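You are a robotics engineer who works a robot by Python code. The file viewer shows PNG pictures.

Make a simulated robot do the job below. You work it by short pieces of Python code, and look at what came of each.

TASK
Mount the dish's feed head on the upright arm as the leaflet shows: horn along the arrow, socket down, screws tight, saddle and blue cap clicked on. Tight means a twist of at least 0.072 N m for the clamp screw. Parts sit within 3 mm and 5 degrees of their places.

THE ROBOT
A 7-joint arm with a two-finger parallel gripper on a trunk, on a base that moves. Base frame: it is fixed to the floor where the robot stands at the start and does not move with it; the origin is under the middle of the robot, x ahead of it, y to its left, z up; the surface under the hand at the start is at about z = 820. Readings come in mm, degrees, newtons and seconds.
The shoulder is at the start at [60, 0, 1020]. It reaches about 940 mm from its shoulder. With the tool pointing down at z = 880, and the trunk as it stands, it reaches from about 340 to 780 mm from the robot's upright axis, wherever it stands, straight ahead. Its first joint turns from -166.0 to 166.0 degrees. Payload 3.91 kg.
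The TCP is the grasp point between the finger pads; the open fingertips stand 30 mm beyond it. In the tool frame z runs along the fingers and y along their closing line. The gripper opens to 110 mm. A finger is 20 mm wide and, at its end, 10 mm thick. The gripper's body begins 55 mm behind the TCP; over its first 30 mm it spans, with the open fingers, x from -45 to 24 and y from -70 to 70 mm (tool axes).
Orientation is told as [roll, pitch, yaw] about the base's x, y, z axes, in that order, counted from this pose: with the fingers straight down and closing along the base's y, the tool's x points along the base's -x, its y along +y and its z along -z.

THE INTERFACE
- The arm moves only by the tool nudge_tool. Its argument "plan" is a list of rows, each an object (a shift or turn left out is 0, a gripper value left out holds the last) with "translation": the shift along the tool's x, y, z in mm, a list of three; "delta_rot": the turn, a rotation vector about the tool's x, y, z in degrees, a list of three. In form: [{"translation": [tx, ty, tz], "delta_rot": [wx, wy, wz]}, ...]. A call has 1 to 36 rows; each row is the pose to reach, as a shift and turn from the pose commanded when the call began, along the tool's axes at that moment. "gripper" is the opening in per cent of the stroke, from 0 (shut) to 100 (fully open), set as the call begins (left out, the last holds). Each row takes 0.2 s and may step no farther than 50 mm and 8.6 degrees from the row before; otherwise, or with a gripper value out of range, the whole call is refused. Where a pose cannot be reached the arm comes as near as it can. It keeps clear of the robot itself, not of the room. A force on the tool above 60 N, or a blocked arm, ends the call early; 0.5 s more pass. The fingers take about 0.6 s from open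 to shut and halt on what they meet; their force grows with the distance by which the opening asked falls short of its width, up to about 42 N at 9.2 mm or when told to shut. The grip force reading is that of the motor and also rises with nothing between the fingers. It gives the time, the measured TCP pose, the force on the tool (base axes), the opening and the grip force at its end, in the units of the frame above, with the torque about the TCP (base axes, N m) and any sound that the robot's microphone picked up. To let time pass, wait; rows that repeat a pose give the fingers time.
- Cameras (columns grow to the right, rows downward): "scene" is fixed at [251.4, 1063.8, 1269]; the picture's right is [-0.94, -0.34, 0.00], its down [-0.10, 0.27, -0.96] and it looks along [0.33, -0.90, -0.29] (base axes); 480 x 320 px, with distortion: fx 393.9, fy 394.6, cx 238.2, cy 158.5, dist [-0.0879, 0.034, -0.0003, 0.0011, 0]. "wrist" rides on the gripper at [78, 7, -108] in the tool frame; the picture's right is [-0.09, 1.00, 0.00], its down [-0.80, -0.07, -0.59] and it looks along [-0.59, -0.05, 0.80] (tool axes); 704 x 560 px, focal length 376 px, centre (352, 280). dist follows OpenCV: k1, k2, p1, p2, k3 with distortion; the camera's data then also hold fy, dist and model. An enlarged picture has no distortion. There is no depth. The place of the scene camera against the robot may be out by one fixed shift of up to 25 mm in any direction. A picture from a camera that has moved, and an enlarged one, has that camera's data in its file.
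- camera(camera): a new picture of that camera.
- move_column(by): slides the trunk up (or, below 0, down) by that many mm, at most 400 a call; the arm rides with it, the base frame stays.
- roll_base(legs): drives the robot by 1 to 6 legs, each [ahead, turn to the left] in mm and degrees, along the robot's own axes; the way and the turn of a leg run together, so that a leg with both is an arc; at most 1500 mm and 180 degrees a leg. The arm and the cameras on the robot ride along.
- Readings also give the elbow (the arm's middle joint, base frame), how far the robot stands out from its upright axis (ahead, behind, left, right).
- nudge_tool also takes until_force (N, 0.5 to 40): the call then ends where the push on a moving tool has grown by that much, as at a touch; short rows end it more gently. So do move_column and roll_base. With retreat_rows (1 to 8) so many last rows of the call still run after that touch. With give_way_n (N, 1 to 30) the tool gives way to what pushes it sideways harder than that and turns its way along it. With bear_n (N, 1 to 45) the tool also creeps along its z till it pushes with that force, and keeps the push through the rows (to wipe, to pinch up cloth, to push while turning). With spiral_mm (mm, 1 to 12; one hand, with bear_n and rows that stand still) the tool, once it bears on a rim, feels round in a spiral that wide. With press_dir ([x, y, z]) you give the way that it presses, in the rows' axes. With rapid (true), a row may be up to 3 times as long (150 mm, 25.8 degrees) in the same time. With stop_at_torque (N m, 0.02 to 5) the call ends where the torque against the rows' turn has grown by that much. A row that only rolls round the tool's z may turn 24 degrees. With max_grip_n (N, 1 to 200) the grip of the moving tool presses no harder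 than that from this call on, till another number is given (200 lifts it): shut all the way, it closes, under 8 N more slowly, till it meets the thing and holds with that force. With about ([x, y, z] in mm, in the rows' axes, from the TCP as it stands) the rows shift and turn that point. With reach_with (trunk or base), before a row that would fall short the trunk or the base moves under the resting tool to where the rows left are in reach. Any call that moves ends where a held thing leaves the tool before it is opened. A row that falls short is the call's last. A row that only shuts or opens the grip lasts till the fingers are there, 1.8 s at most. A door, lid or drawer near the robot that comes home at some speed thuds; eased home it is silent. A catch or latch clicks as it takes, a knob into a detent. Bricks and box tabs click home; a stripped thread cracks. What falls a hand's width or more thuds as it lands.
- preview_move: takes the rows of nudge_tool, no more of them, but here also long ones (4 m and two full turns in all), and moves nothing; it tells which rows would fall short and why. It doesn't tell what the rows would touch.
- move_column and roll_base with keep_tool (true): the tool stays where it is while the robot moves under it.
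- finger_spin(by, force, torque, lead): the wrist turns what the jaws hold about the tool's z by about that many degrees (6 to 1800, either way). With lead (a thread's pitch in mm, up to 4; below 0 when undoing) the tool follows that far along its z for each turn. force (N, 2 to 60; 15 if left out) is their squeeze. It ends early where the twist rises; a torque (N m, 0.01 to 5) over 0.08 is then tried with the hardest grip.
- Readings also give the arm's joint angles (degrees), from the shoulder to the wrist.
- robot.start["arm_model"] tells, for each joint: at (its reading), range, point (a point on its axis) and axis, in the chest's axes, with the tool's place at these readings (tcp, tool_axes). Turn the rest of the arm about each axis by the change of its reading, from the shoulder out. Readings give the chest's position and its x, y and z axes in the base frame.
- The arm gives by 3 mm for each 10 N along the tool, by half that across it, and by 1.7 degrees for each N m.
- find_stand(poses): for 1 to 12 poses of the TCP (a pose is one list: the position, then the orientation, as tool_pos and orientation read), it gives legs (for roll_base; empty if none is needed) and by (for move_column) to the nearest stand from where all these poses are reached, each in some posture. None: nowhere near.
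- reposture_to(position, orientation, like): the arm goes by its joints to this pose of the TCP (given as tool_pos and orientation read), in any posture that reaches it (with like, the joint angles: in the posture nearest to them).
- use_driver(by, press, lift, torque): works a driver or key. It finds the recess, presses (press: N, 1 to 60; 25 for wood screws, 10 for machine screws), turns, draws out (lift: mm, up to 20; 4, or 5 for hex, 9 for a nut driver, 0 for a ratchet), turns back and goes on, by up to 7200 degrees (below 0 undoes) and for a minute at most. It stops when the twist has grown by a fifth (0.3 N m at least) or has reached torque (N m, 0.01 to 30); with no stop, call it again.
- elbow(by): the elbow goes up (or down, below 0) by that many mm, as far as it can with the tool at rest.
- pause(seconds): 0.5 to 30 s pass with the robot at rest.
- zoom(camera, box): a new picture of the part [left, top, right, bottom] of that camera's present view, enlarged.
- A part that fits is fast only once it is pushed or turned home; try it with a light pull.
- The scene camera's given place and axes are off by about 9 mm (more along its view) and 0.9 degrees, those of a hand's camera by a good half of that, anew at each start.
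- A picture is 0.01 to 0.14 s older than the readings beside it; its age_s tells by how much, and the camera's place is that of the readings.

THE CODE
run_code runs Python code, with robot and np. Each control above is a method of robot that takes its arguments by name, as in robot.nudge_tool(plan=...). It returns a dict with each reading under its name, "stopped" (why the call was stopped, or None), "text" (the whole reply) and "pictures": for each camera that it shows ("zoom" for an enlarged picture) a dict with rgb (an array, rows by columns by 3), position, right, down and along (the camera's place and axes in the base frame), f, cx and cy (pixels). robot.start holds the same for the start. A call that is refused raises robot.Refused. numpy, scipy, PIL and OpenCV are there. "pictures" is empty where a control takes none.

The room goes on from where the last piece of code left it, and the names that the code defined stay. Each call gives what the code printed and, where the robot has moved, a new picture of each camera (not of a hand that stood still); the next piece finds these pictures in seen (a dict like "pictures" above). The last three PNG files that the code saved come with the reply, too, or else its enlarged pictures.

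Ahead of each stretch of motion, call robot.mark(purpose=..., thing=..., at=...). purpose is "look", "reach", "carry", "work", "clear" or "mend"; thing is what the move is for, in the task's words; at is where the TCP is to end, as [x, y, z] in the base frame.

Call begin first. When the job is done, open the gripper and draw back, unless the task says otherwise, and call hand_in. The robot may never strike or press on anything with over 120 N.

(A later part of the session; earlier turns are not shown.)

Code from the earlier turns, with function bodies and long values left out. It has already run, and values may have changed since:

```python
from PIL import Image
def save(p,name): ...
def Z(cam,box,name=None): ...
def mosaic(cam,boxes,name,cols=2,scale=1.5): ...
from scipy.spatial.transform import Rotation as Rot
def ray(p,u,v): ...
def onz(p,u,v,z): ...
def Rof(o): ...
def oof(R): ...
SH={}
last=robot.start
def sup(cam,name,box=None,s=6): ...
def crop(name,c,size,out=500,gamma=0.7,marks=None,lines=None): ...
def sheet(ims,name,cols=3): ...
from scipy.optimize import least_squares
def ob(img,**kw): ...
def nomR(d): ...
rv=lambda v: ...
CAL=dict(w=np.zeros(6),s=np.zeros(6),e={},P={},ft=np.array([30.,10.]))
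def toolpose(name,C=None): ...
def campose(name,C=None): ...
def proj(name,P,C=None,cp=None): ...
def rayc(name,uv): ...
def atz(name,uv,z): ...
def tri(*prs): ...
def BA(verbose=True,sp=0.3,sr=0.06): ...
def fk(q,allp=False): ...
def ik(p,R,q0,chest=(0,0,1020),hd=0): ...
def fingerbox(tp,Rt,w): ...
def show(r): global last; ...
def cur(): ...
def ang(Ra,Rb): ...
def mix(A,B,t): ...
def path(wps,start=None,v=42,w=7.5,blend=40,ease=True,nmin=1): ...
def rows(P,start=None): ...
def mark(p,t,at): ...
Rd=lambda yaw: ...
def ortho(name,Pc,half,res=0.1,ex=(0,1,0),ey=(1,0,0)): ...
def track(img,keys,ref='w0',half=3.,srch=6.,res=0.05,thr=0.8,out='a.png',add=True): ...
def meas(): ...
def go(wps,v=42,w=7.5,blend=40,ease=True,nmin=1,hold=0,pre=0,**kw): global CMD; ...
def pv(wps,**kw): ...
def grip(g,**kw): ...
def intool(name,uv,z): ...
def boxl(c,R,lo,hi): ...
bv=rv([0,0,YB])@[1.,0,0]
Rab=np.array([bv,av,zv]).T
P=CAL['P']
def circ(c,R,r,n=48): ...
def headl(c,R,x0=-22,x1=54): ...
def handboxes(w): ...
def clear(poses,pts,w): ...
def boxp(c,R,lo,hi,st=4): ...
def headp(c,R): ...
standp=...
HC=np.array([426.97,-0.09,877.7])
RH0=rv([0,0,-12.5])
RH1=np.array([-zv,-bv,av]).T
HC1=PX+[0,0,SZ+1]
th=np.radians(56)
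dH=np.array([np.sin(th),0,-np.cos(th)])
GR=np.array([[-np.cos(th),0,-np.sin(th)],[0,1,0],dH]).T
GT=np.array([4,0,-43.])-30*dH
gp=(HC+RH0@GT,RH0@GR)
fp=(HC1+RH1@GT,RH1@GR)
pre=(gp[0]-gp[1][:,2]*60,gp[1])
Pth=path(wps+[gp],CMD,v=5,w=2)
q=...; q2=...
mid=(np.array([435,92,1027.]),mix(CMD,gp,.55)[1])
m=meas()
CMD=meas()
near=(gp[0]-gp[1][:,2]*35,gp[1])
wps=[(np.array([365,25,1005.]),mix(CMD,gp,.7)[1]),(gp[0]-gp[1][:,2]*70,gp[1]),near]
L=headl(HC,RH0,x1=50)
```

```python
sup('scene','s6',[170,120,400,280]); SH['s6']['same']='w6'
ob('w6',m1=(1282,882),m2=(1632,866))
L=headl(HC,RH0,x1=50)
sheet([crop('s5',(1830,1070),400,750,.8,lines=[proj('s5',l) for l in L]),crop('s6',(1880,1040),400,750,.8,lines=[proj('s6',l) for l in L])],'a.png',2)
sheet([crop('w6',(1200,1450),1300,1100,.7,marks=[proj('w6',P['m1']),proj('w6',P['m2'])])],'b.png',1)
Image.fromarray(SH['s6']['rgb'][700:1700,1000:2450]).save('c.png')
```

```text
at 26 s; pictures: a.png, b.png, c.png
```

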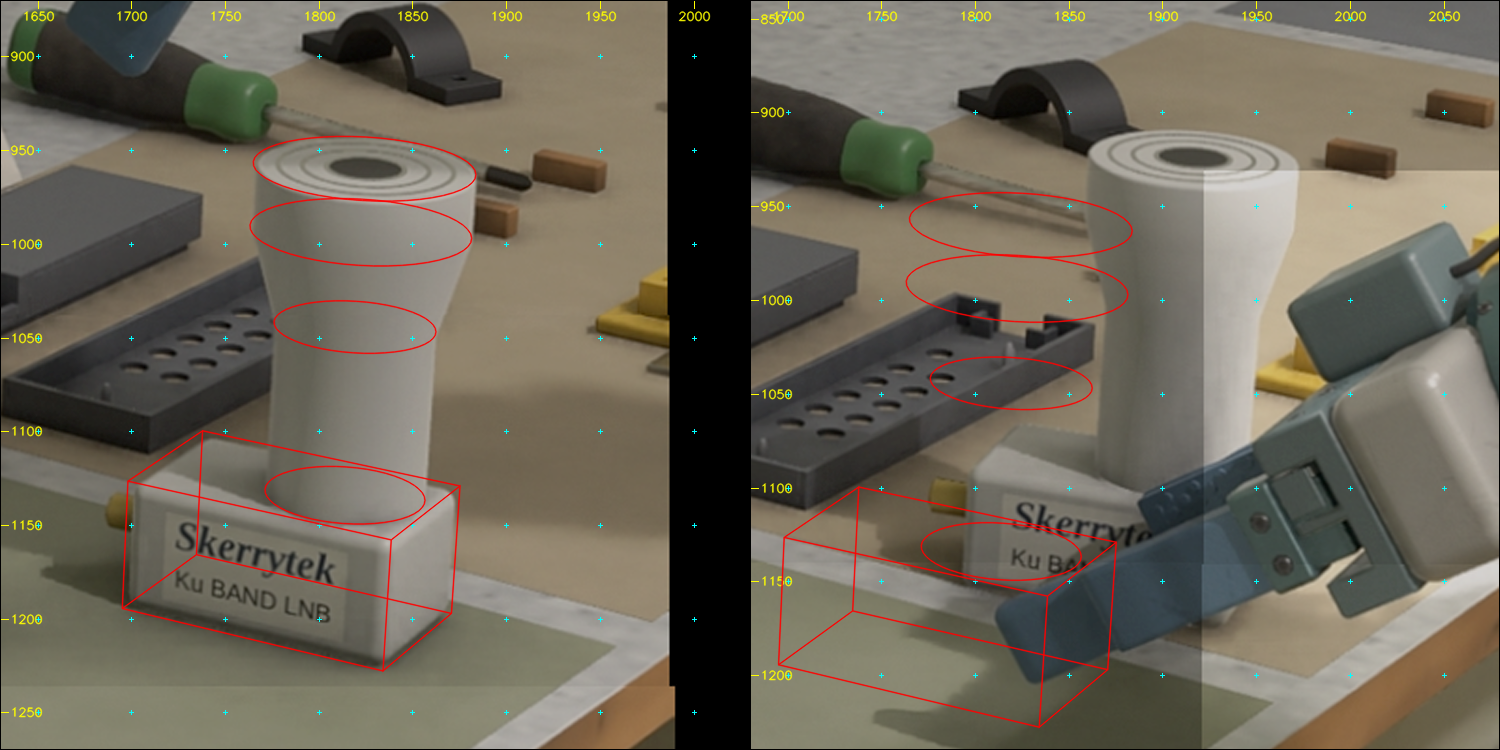

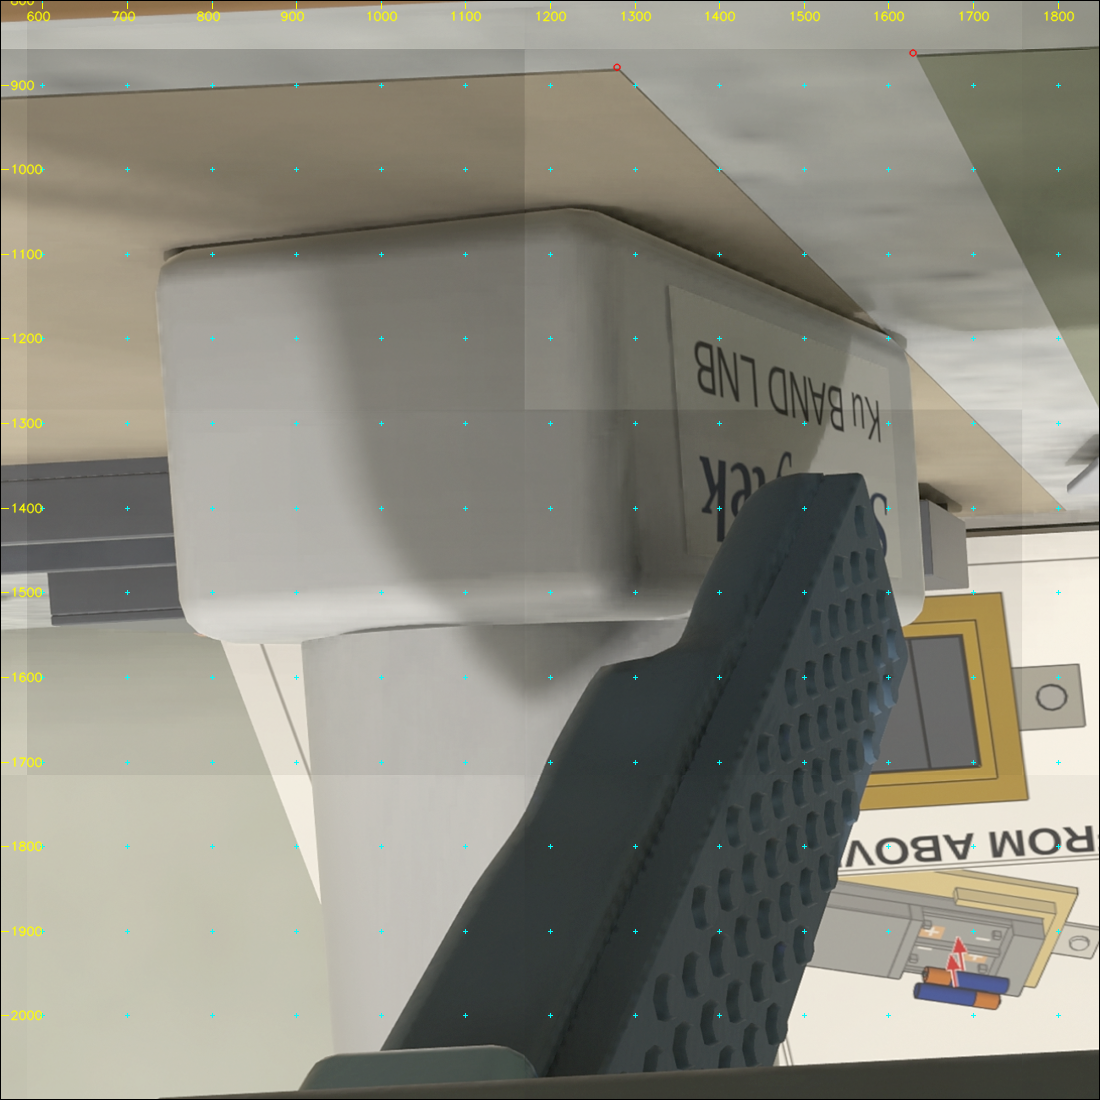

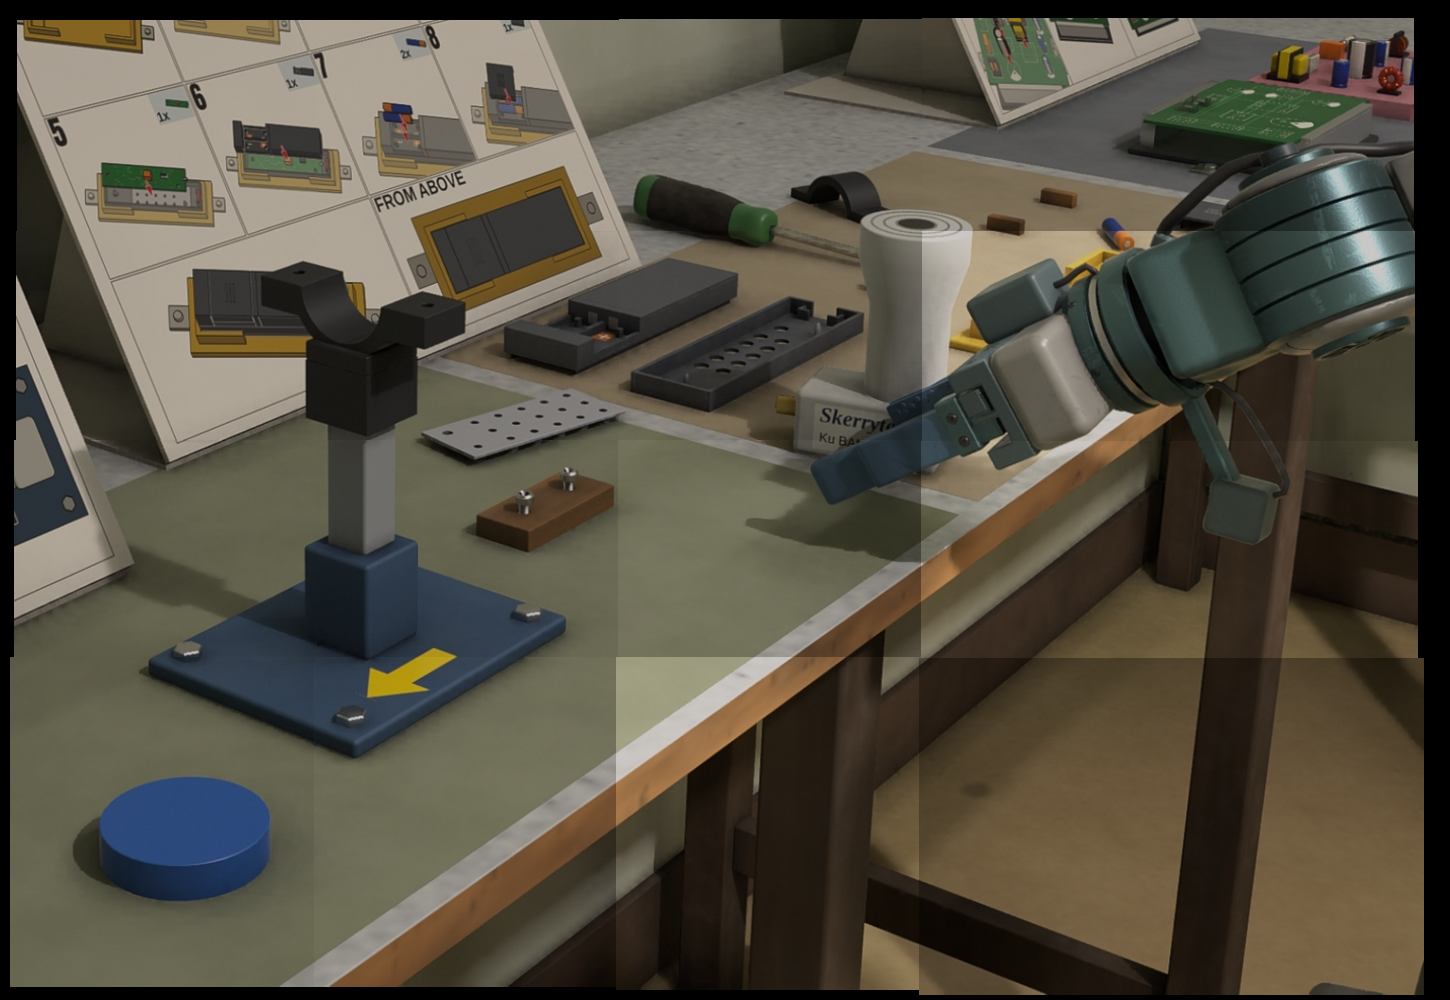

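```python
BA(['m1','horn','sc1','sc2'],sp=0.4,sr=0.08); P=CAL['P']
hn=atz('s6',(1917,923.8),P['horn'][2]); print(hn, hn-P['horn'])
HC=hn-[0,0,64]
L=headl(HC,RH0,x1=50)
sheet([crop('s6',(1880,1040),300,800,.8,lines=[proj('s6',l) for l in L]),crop('w6',(1200,1450),1300,800,.7,lines=[proj('w6',l) for l in L])],'a.png',2)
sheet([crop('s5',(1770,1165),150,533,.8),crop('s6',(1860,1120),150,533,.8),crop('w6',(1480,1300),400,533,.8),crop('w3',(600,380),620,533,.8),crop('s6',(1365,1010),240,533,.5),crop('w5',(3720,1320),800,533,.5)],'b.png',3)
```

```text
cost 50.9 n 178 
w [ 6.38 -0.44 -9.62  0.47  0.4  -0.39] [0.27 0.23 0.37 0.06 0.09 0.06] 
s [ -8.86 -16.05  -6.39  -0.1    0.45   0.17] [1.32 1.15 1.64 0.08 0.08 0.06] [29.21  9.62]
w0 [ 0.32  0.3  -0.19 -0.    0.08 -0.02]
w1 [-0.22  0.92  0.06  0.15  0.09  0.11]
w2 [ 0.24 -0.54 -0.38 -0.04 -0.02 -0.  ]
w3 [-0.26  0.08  0.78 -0.05 -0.08  0.  ]
w4 [-0.19 -0.31  0.18 -0.05  0.01 -0.1 ]
w5 [ 0.16 -0.13 -0.18 -0.01 -0.   -0.05]
w6 [-0.05 -0.09 -0.09 -0.01  0.    0.  ]
m1 [351.89 -29.97 820.06] [0.3  0.3  0.35]
horn [426.93  -0.04 941.86] [0.28 0.29 0.42]
sc1 [532.74  49.59 839.86] [0.36 0.34 0.44]
sc2 [543.87  83.79 839.86] [0.37 0.34 0.44]
[396.01 -75.77 941.86] [-30.92 -75.73   0.  ]
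at 26 s; pictures: a.png, b.png
```

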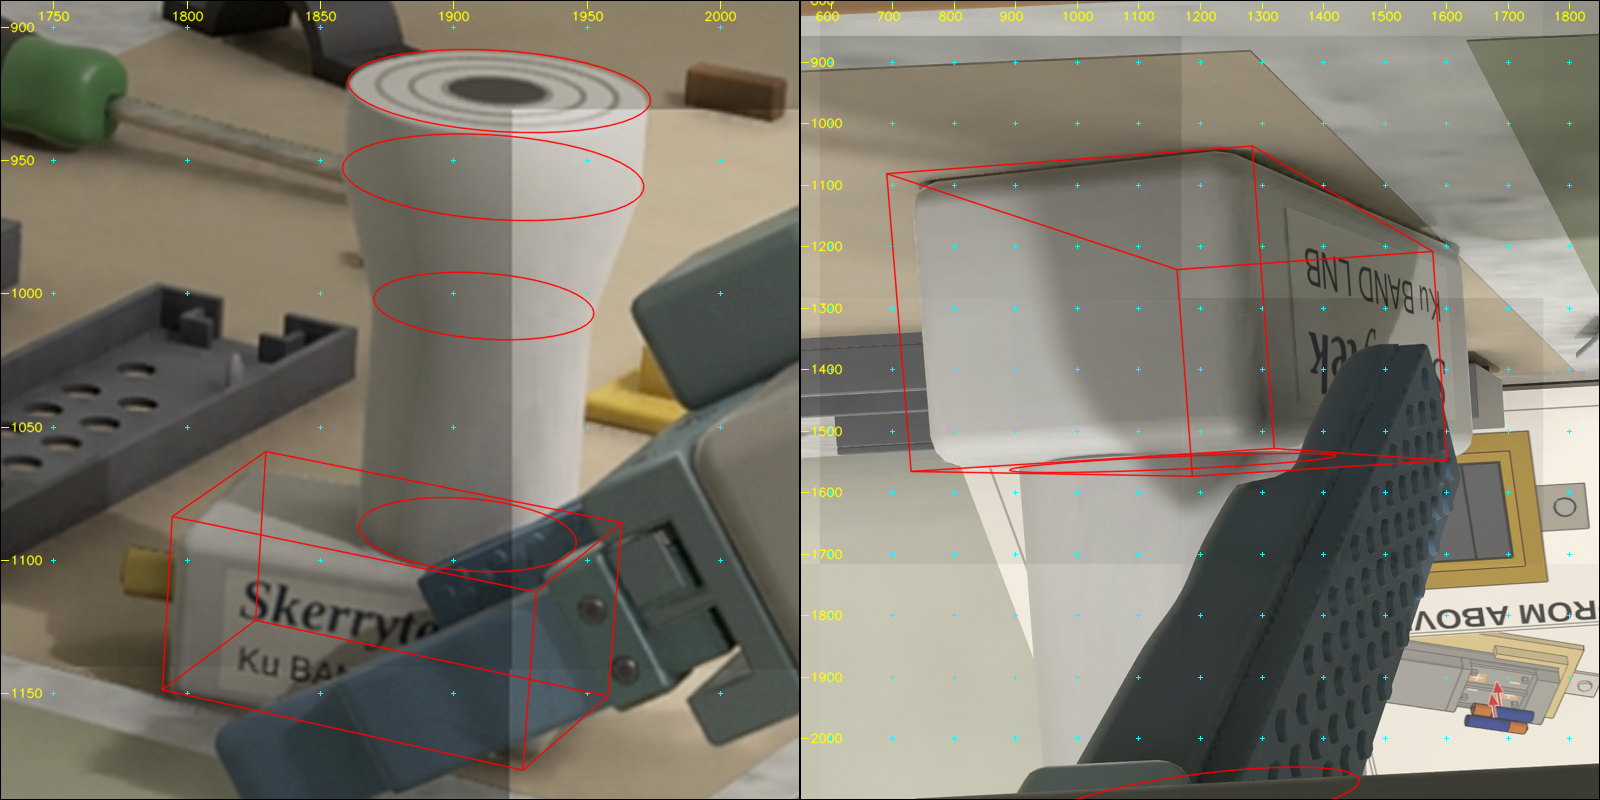

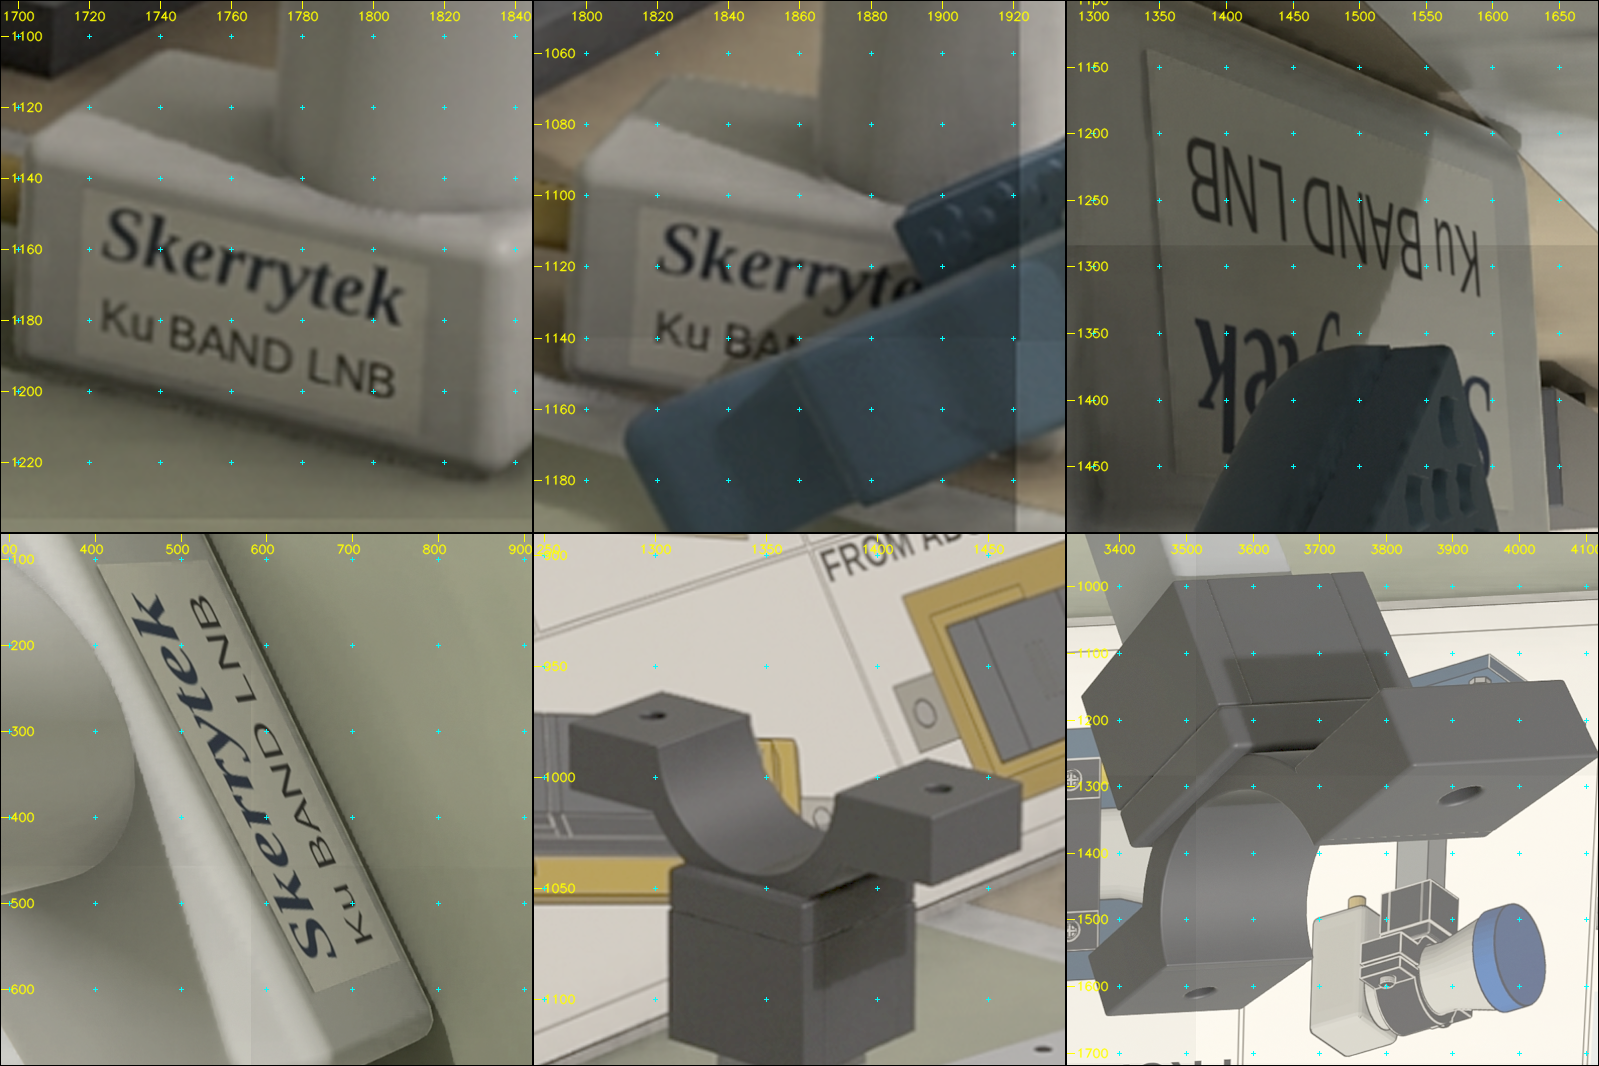

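```python
ob('s6',H1=(1427.5,1005.5),H2=(1299,972.3)); ob('w5',H1=(3912,1313),H2=(3521,1609)); ob('w4',H1=(2084,1296))
BA(['H1','H2'],sp=0.4,sr=0.08); P=CAL['P']
HC0=P['horn']-[0,0,64]
LB=[]
for a,b in [((1813,1212),(512,105)),((1815.3,1165),(402,106)),((1716.3,1188.7),(758,567)),((1718.3,1143),(656,604))]:
    q,e=tri(('s5',a),('w3',b)); LB.append(RH0.T@(q-HC0)); print(LB[-1],e)
LB=np.array(LB)
def f(x):
    c=np.array([x[0],x[1],HC0[2]]); R=rv([0,0,x[2]]); Q=c+LB@R.T
    return np.concatenate([(proj('w6',Q)-[(1340,1136),(1362,1456),(1598,1234),(1615,1483)]).ravel()/3,(proj('s6',Q[2:])-[(1812.7,1148),(1814.7,1103.5)]).ravel()*2,(proj('s6',c+[0,0,64])-(1917,923.8))*2])
s=least_squares(f,[396,-76,-10]); print(s.x,s.fun)
HC=np.array([s.x[0],s.x[1],HC0[2]]); RH=rv([0,0,s.x[2]])
gp=(HC+RH@GT,RH@GR); CMD=meas(); print(gp[0],oof(gp[1]))
wps=[(CMD[0]-CMD[1][:,2]*45,CMD[1]),(gp[0]-gp[1][:,2]*62,gp[1]),(gp[0]-gp[1][:,2]*30,gp[1])]
print(clear([CMD],headp(HC,RH),80),clear(path(wps+[gp],CMD,v=5,w=2,blend=25),headp(HC,RH),80))
pv(wps+[gp],blend=25,v=30)
print(ik(*gp,np.array(last['joint angles']),(0,0,700)))
```

```text
cost 52.6 n 182 
w [ 6.47 -0.47 -9.5   0.46  0.37 -0.39] [0.27 0.23 0.36 0.06 0.09 0.06] 
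s [ -9.18 -16.    -5.46  -0.06   0.46   0.19] [1.22 1.14 1.46 0.07 0.08 0.06] [29.28  9.62]
w0 [ 0.32  0.29 -0.12 -0.01  0.1  -0.02]
w1 [-0.2   0.9   0.06  0.15  0.09  0.12]
w2 [ 0.27 -0.53 -0.37 -0.04 -0.02 -0.01]
w3 [-0.19  0.03  0.81 -0.04 -0.05  0.01]
w4 [-0.28 -0.35  0.15 -0.04 -0.03 -0.09]
w5 [ 0.14 -0.03 -0.28 -0.01 -0.01 -0.07]
w6 [-0.05 -0.1  -0.05 -0.01  0.    0.  ]
res w0 pA [-0.08  2.08]
H1 [537.37 235.27 978.53] [0.36 0.28 0.41]
H2 [599.66 214.62 978.68] [0.44 0.3  0.44]
[-10.85  20.52 -52.66] [0.51, 0.51]
[-11.16  22.86 -28.25] [0.09, 0.09]
[ 38.69  23.06 -51.66] [0.09, 0.09]
[ 38.75  22.48 -28.36] [0.17, 0.17]
[395.93 -74.18  -7.03] [-5.08 -1.14  4.49 -0.2   1.57  2.14 -0.43 -0.34 -0.46 -1.57  1.18 -0.59 -0.6   1.61]
[375.21 -71.63 851.69] [  0.   -56.    -7.03]
[ 30.24  70.32 122.36 128.99   7.44  14.62  96.83 100.01] [ 15.15  48.16  96.41 107.23   7.81  16.58  18.    18.  ]
8 every row is in reach
(array([-46.32, -49.09, -30.1 , 142.4 , -67.81,  42.44,  58.45]), np.float64(0.004831096263410883))
at 26 s; pictures: scene, wrist
```

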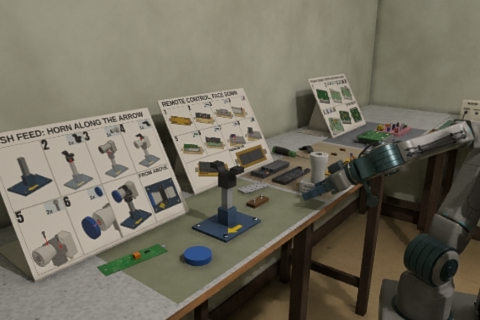

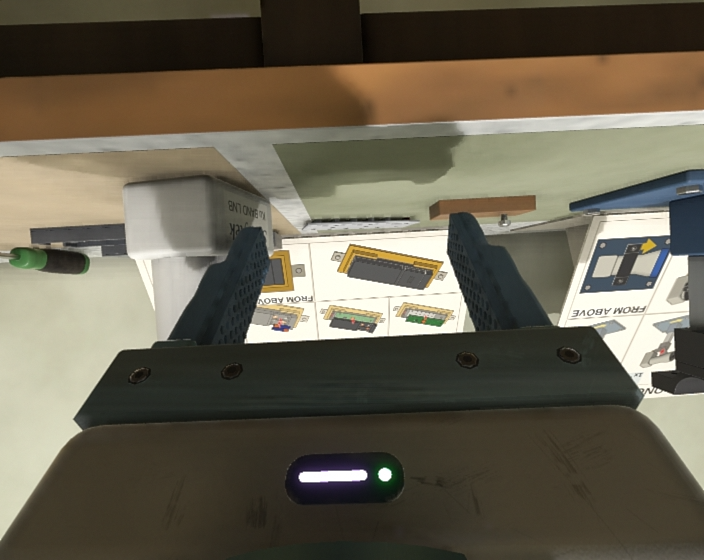

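```python
LB=np.array([[-11,22.6,-52.],[-11,22.6,-28.3],[38.7,22.6,-52.],[38.7,22.6,-28.3]])
s=least_squares(f,[396,-76,-10]); print(s.x,s.fun)
HC=np.array([s.x[0],s.x[1],HC0[2]]); RH=rv([0,0,s.x[2]])
gp=(HC+RH@GT,RH@GR)
wps=[(CMD[0]-CMD[1][:,2]*52,CMD[1]),(gp[0]-gp[1][:,2]*64,gp[1]),(gp[0]-gp[1][:,2]*38,gp[1])]
print(clear(path(wps+[gp],CMD,v=5,w=2,blend=22),headp(HC,RH),80))
mark('mend','feed head',wps[-1][0])
go(wps,blend=22,v=26)
sup('wrist','w7',[150,100,560,360]); sup('scene','s7',[280,140,360,210])
L=headl(HC,RH,x1=50)
sheet([crop('s7',(1880,1040),300,800,.8,lines=[proj('s7',l) for l in L]),crop('w7',(2112,1450),1300,800,.7,lines=[proj('w7',l) for l in L])],'a.png',2)
```

```text
[396.15 -74.79  -5.97] [-0.05  1.07  0.21 -0.1   0.27  0.99  0.17 -0.22  0.29 -0.65  1.54 -0.38 -1.14  0.86]
[ 15.15  48.16  96.41 107.23   8.48  16.76  18.    18.  ]
rows 8
t: 27.4
tool_pos: [346.0, -70.1, 872.9]
orientation: [0.0, -56.1, -6.0]
force: [-0.4, -0.2, 0.1]
ft_torque: [0.0, -0.01, 0.02]
width: 80.7
grip_force: 0.1
joint angles: [-48.9, -56.0, -25.1, 141.4, -63.1, 51.5, 54.4]
elbow: [-123.4, -235.8, 940.0]
joints allow a turn about the tool's z of: [30.0, -240.0]
robot x, y, heading: [1.6, -2.3, 0.2]
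chest position: [1.0, -0.5, 699.0]
aim [344.06 -69.34 872.94] [ -0.   -56.    -5.97] meas [345.95 -69.56 872.81] [  0.   -56.14  -6.04]
at 27 s; pictures: scene, wrist, a.png
```

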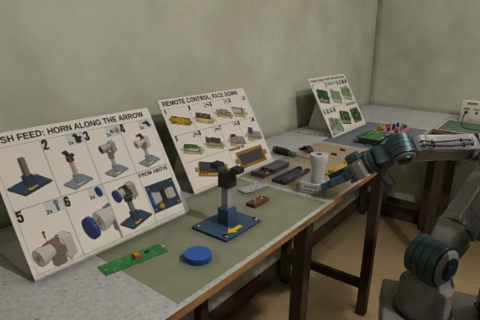

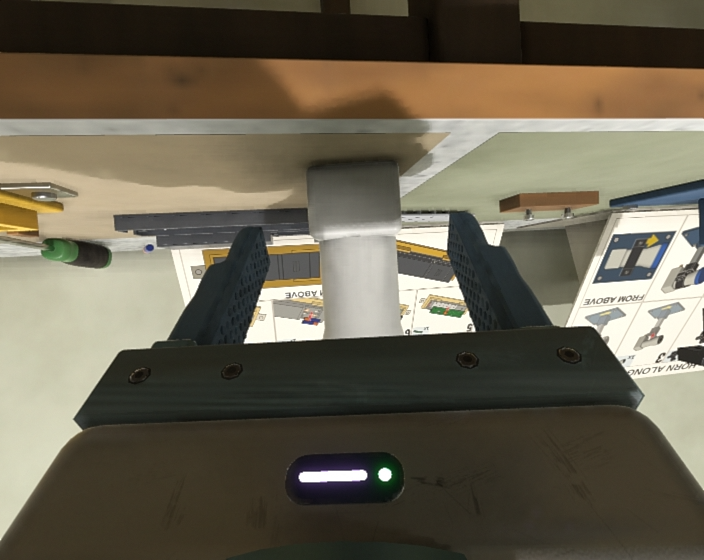

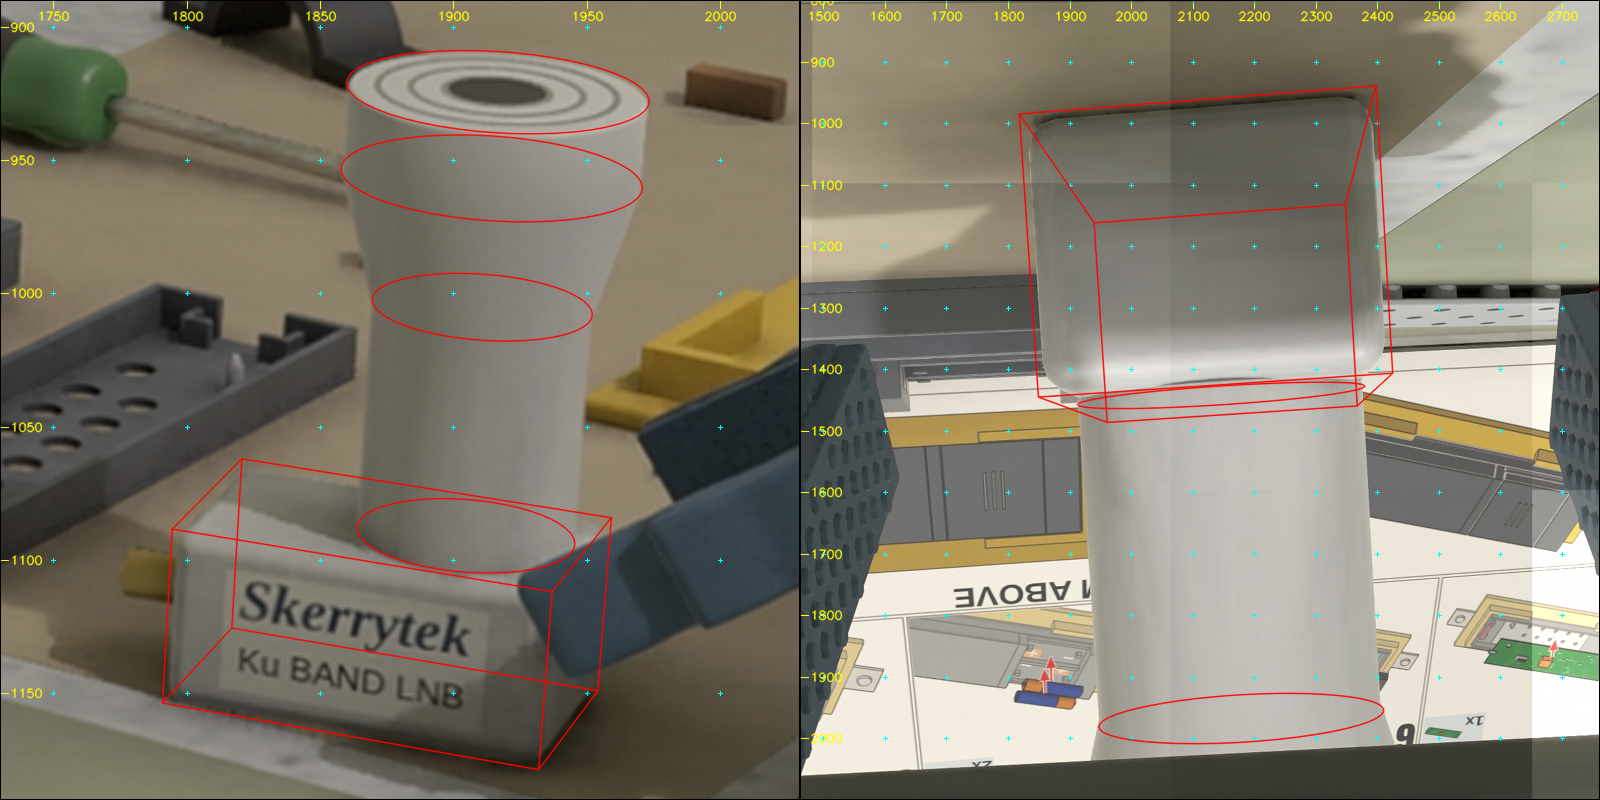

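```python
CMD=mix(CMD,meas(),0.7)
mark('reach','feed head',gp[0])
go([gp],v=22,gripper=60)
grip(0)
sup('wrist','w8',[150,100,560,360]); sup('scene','s8',[280,140,360,210])
m=meas(); HIN=(m[1].T@(HC-m[0]),m[1].T@RH); print(HIN[0],GR.T@-GT)
L=headl(HC,RH,x1=50)
sheet([crop('s8',(1880,1040),300,800,.8,lines=[proj('s8',l) for l in L]),crop('w8',(2112,1450),1300,800,.7,lines=[proj('w8',l) for l in L])],'a.png',2)
```

```text
rows 4
t: 28.6
tool_pos: [374.0, -73.2, 853.8]
orientation: [0.1, -56.1, -6.1]
force: [0.2, -0.4, -0.5]
ft_torque: [0.02, 0.01, 0.01]
width: 65.8
grip_force: 0.0
joint angles: [-50.1, -51.6, -31.4, 142.3, -69.4, 45.3, 58.5]
elbow: [-105.9, -225.3, 963.3]
joints allow a turn about the tool's z of: [40.0, -240.0]
robot x, y, heading: [1.6, -2.3, 0.2]
chest position: [1.0, -0.6, 699.2]
aim [375.39 -72.62 851.69] [ -0.   -56.    -5.97] meas [373.66 -72.98 853.04] [  0.12 -56.16  -6.16]
t: 29.5
tool_pos: [374.4, -72.9, 854.0]
orientation: [0.0, -56.1, -5.9]
force: [0.2, -0.3, -0.3]
mean force: [-0.07, -0.3, 0.27]
ft_torque: [0.01, -0.04, 0.02]
width: 43.6
grip_force: 42.4
joint angles: [-50.1, -51.4, -31.4, 142.2, -69.3, 45.3, 58.4]
elbow: [-100.2, -223.8, 961.7]
joints allow a turn about the tool's z of: [40.0, -240.0]
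robot x, y, heading: [1.6, -2.3, 0.2]
chest position: [1.0, -0.5, 699.2]
[-32.85   0.32   4.64] [-33.41   0.     2.64]
at 30 s; pictures: scene, wrist, a.png
```

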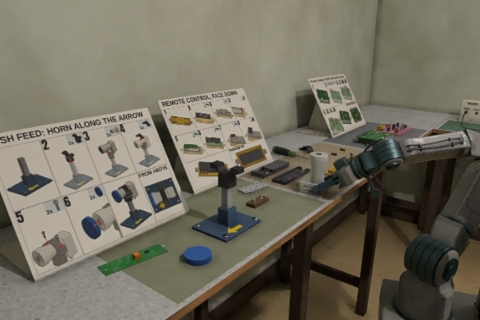

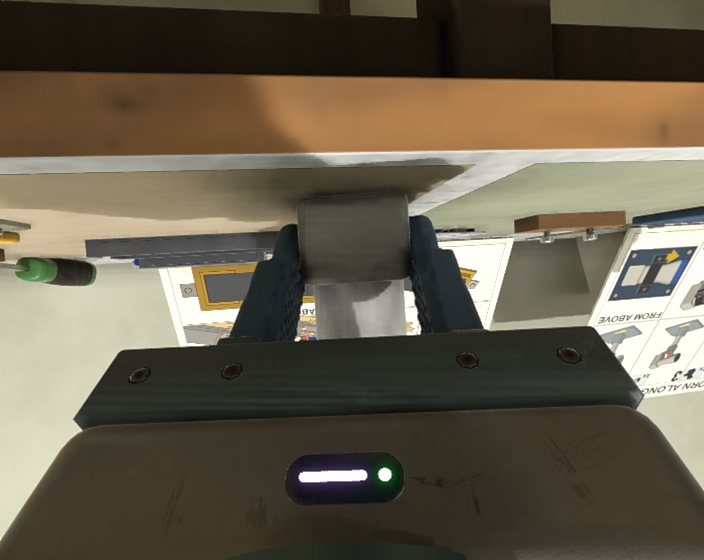

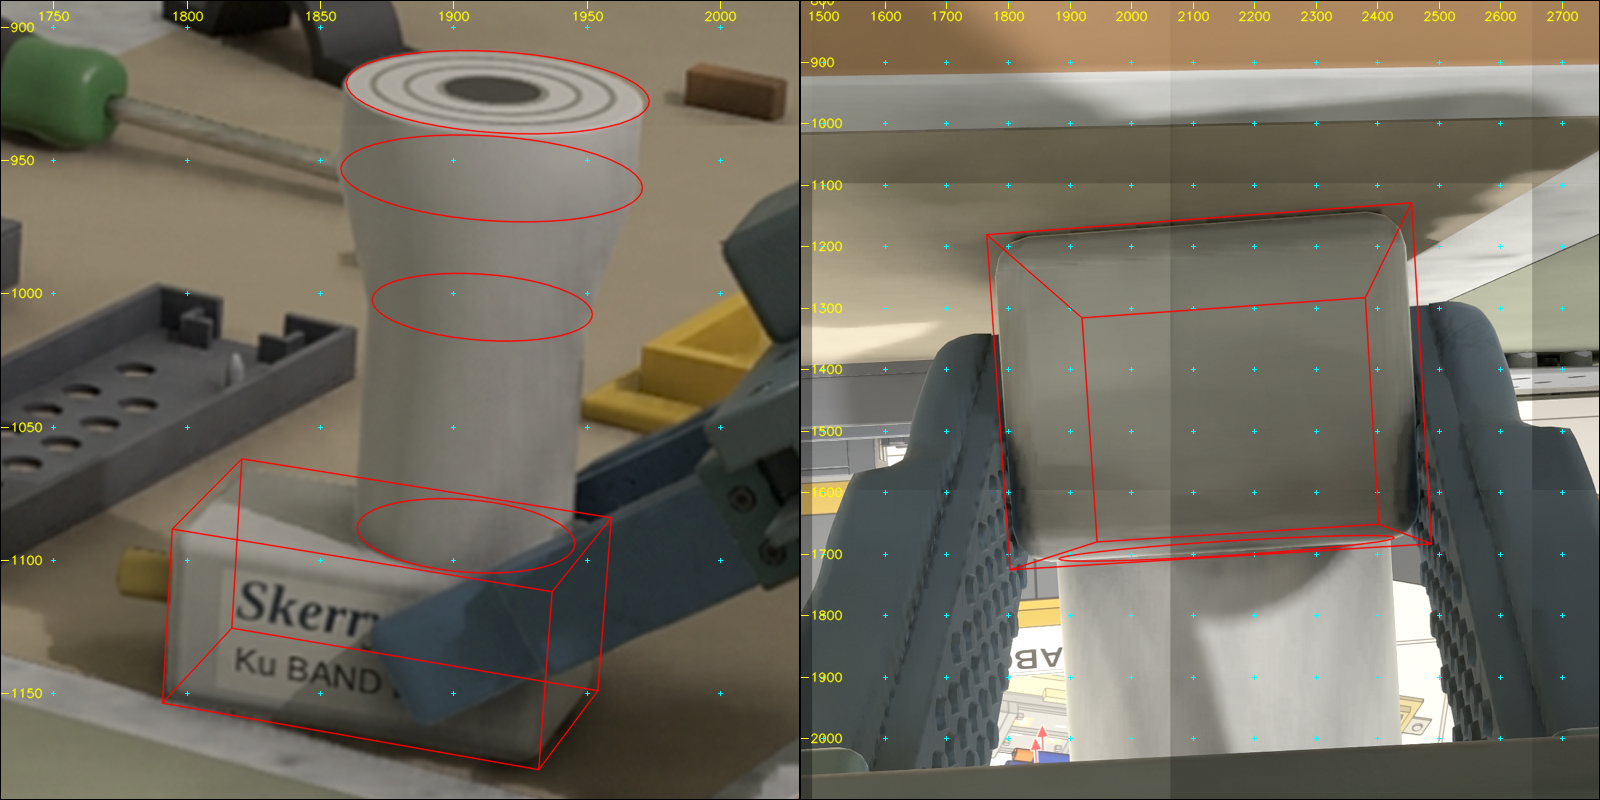

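```python
HIN=(m[1].T@(HC+RH@[0.7,0,0]-m[0]),m[1].T@RH); HIN[0][1]=0; HIN=(HIN[0],rv([0,Rot.from_matrix(HIN[1]@GR).as_rotvec(degrees=True)[1],0])@GR.T)
mark('carry','feed head',fp[0])
show(robot.move_column(by=300))
CMD=meas()
SZ=978.4; HC1=(P['H1']+P['H2'])/2; HC1[2]=SZ+1; print(HC1)
Rf=RH1@HIN[1].T; fp=(HC1-Rf@HIN[0],Rf); print(fp[0],oof(Rf))
wps=[(fp[0]+[0,0,95],Rf),(fp[0]+[0,0,26],Rf)]
from scipy.spatial import cKDTree
T=cKDTree(standp); print([round(T.query(headp(p+R@HIN[0],R@HIN[1]))[0].min()) for p,R in path(wps,CMD,blend=50)])
pv(wps,blend=50)
```

```text
t: 33.6
tool_pos: [374.3, -73.6, 1153.4]
orientation: [-0.1, -55.9, -6.0]
force: [-0.5, 0.0, -1.0]
ft_torque: [-0.01, 0.06, 0.01]
width: 43.6
grip_force: 42.0
joint angles: [-50.3, -51.4, -31.6, 142.2, -69.4, 45.4, 58.5]
elbow: [-104.1, -225.6, 1261.2]
robot x, y, heading: [1.6, -2.3, 0.2]
chest position: [0.0, 0.2, 1000.3]
[568.52 224.94 979.4 ]
[ 560.86  201.49 1002.28] [-0.   33.91 71.93]
[316, 296, 272, 249, 228, 207, 185, 163, 143, 124, 106, 90, 76, 62, 46, 22, 9, 6]
18 every row is in reach
at 34 s; pictures: scene, wrist
```

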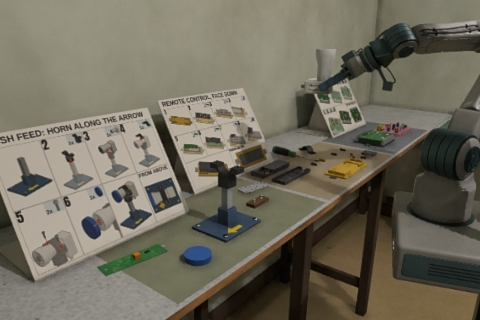

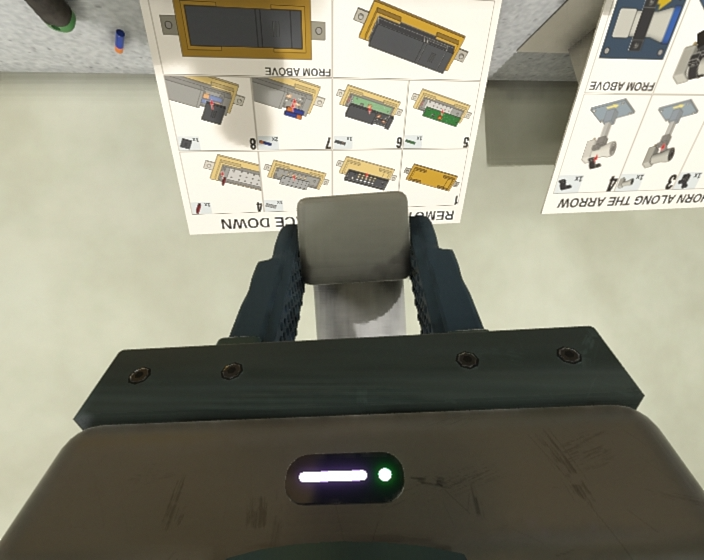

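```python
sup('wrist','w9',[0,0,200,95])
go([(fp[0]+[0,0,100],Rf),(fp[0]+[0,0,32],Rf)],blend=50)
sup('wrist','w10',[0,0,704,380]); sup('scene','s10',[190,130,270,210]); SH['s10']['same']='w10'
tp,Rt=toolpose('w10'); L=headl(tp+Rt@HIN[0],Rt@HIN[1],x1=50)
sheet([crop('s10',(1360,960),400,800,.7,lines=[proj('s10',l) for l in L]),crop('w10',(2112,1450),1300,800,.7,lines=[proj('w10',l) for l in L])],'a.png',2)
track('w10',['k1','k2','k3','k4','k5','k6'],ref='w3',half=4,srch=4,out='b.png')
track('w10',['m1','m2'],ref='w1',half=4,srch=4,out='c.png')
print((tp+Rt@HIN[0]-HC1)@Rab)
```

```text
rows 18
t: 38.2
tool_pos: [561.8, 202.1, 1035.5]
orientation: [-0.4, 33.8, 71.8]
force: [0.4, 1.2, -1.5]
ft_torque: [-0.02, -0.01, -0.05]
width: 43.6
grip_force: 42.0
joint angles: [-53.7, 46.8, -46.2, 66.5, 3.1, 96.0, -59.3]
elbow: [256.1, 222.2, 1240.0]
joints allow a turn about the tool's z of: [260.0, -130.0]
robot x, y, heading: [1.6, -2.3, 0.2]
chest position: [-0.4, 1.0, 998.4]
aim [ 560.86  201.49 1034.28] [-0.   33.91 71.93] meas [ 562.05  203.27 1035.02] [-0.56 33.81 71.68]
k3 1.0 [0.4 2.8] [1546.75  514.74]
k4 0.98 [0.45 2.9 ] [1398.4   496.47]
k5 1.0 [0.35 2.9 ] [1402.4   363.65]
k6 1.0 [0.5  2.95] [1518.53  165.94]
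[ 0.71  2.61 32.56]
at 38 s; pictures: scene, wrist, a.png, b.png
```

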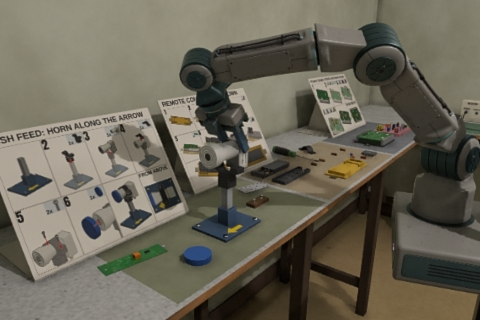

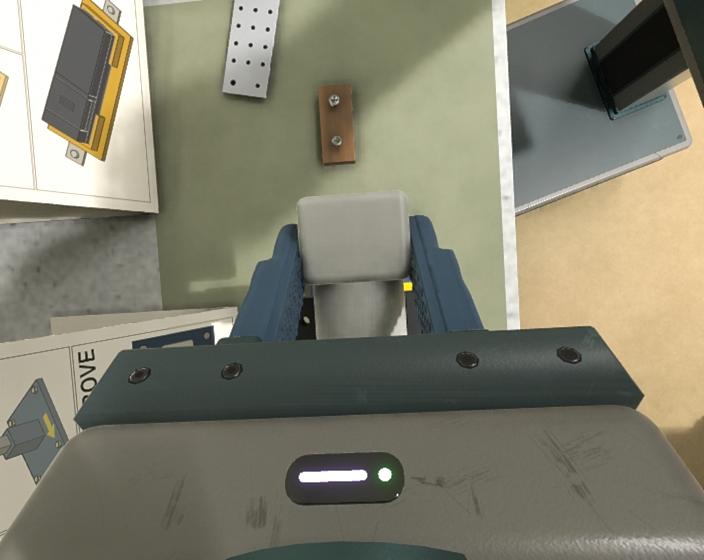

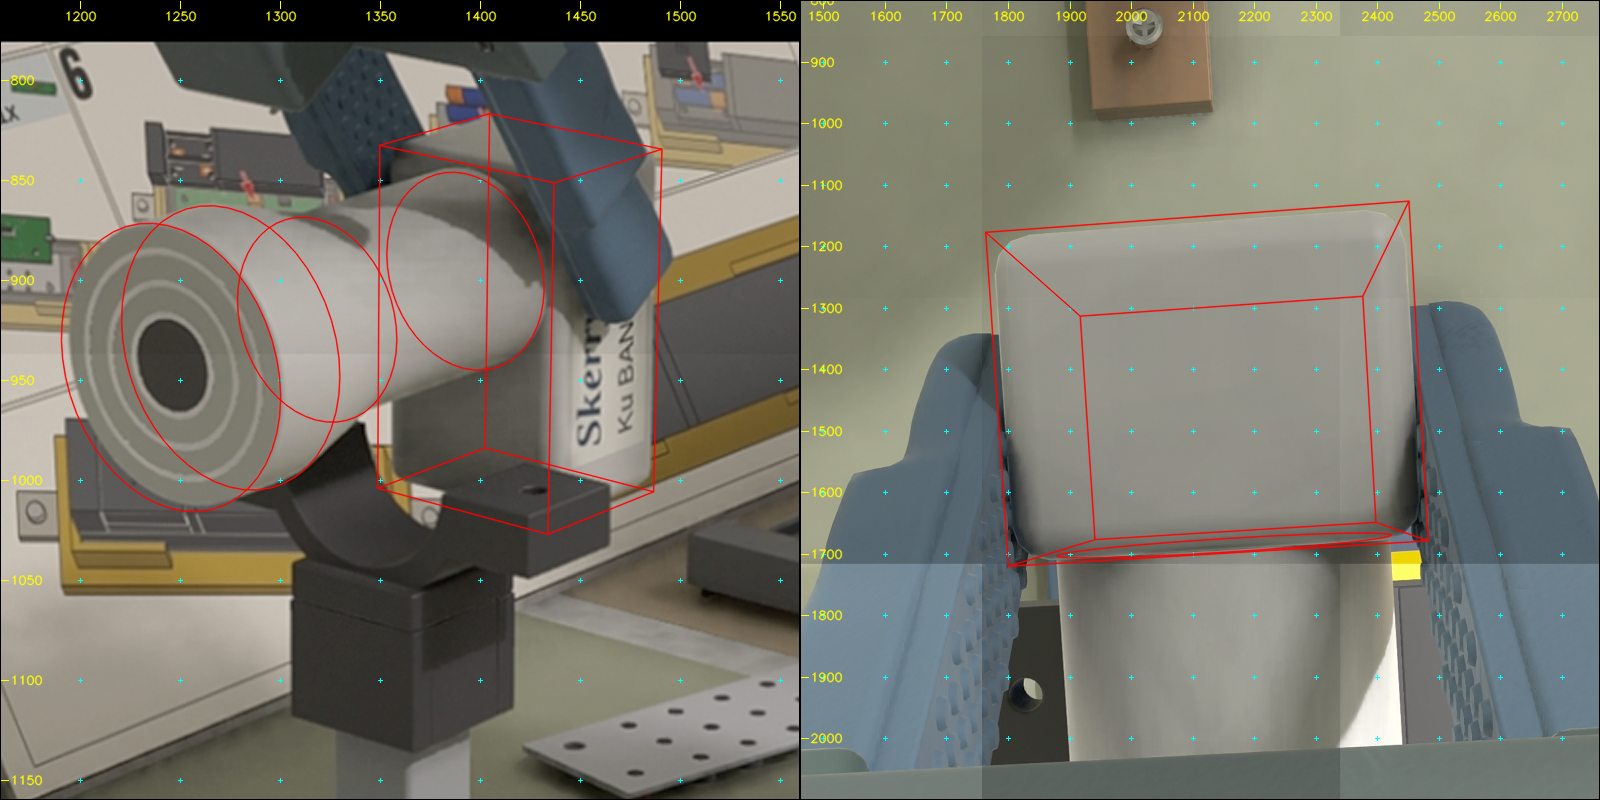

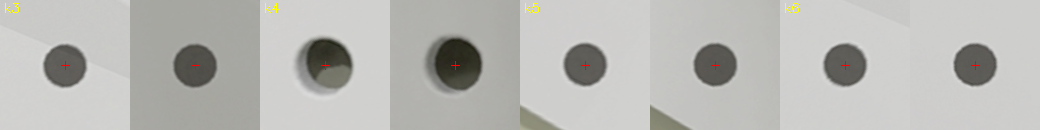

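```python
ob('w10',H2=(1828,1928))
BA(['H1','H2'],sp=0.6,sr=0.12); P=CAL['P']; HC1=(P['H1']+P['H2'])/2; SZ=HC1[2]; HC1[2]=SZ+1
tp,Rt=toolpose('w10'); c=tp+Rt@HIN[0]; print((c-HC1)@Rab, Rot.from_matrix(Rt@HIN[1]@RH1.T).as_rotvec(degrees=True)@Rab)
print(proj('s10',c+Rt@HIN[1]@[0,0,64]),(1246,942.5))
print(proj('s10',c+Rt@HIN[1]@LB[2]))
sheet([crop('w10',(1828,1928),160,533,.5,marks=[proj('w10',P['H2'])]),crop('w10',proj('w10',P['sc1']),120,533,.7,marks=[proj('w10',P['sc1'])]),crop('w10',proj('w10',P['sc2']),120,533,.7,marks=[proj('w10',P['sc2'])]),
       crop('s10',(1246,942),160,533,.7,marks=[proj('s10',c+Rt@HIN[1]@[0,0,64])]),crop('w4',proj('w4',P['sc1']),160,533,.7,marks=[proj('w4',P['sc1'])]),crop('w4',proj('w4',P['sc2']),160,533,.7,marks=[proj('w4',P['sc2'])])],'a.png',3)
```

```text
cost 48.7 n 192 
w [ 6.29 -0.58 -9.46  0.42  0.44 -0.4 ] [0.27 0.26 0.38 0.07 0.09 0.07] 
s [ -8.94 -16.13  -4.95  -0.03   0.53   0.2 ] [1.33 1.35 1.55 0.07 0.08 0.07] [29.45  9.61]
w0 [ 0.75  0.32 -0.22 -0.01  0.1  -0.02]
w1 [-0.05  1.11 -0.07  0.2   0.1   0.14]
w10 [-0.27 -1.27  0.12 -0.12  0.01 -0.03]
w2 [ 0.23 -0.4  -0.25 -0.02 -0.02  0.  ]
w3 [-0.23  0.13  0.82 -0.04 -0.08  0.01]
w4 [-0.37 -0.17  0.16 -0.06 -0.06 -0.1 ]
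w5 [ 0.11  0.14 -0.31 -0.02 -0.02 -0.09]
w6 [-0.06  0.05 -0.11 -0.    0.   -0.  ]
H1 [537.32 235.42 978.39] [0.4  0.35 0.47]
H2 [599.72 214.82 978.44] [0.41 0.37 0.48]
[ 0.93  1.11 32.62] [-0.03 -0.55  0.02]
[1246.84  942.77] (1246, 942.5)
[1482.47  981.18]
at 38 s; pictures: a.png
```

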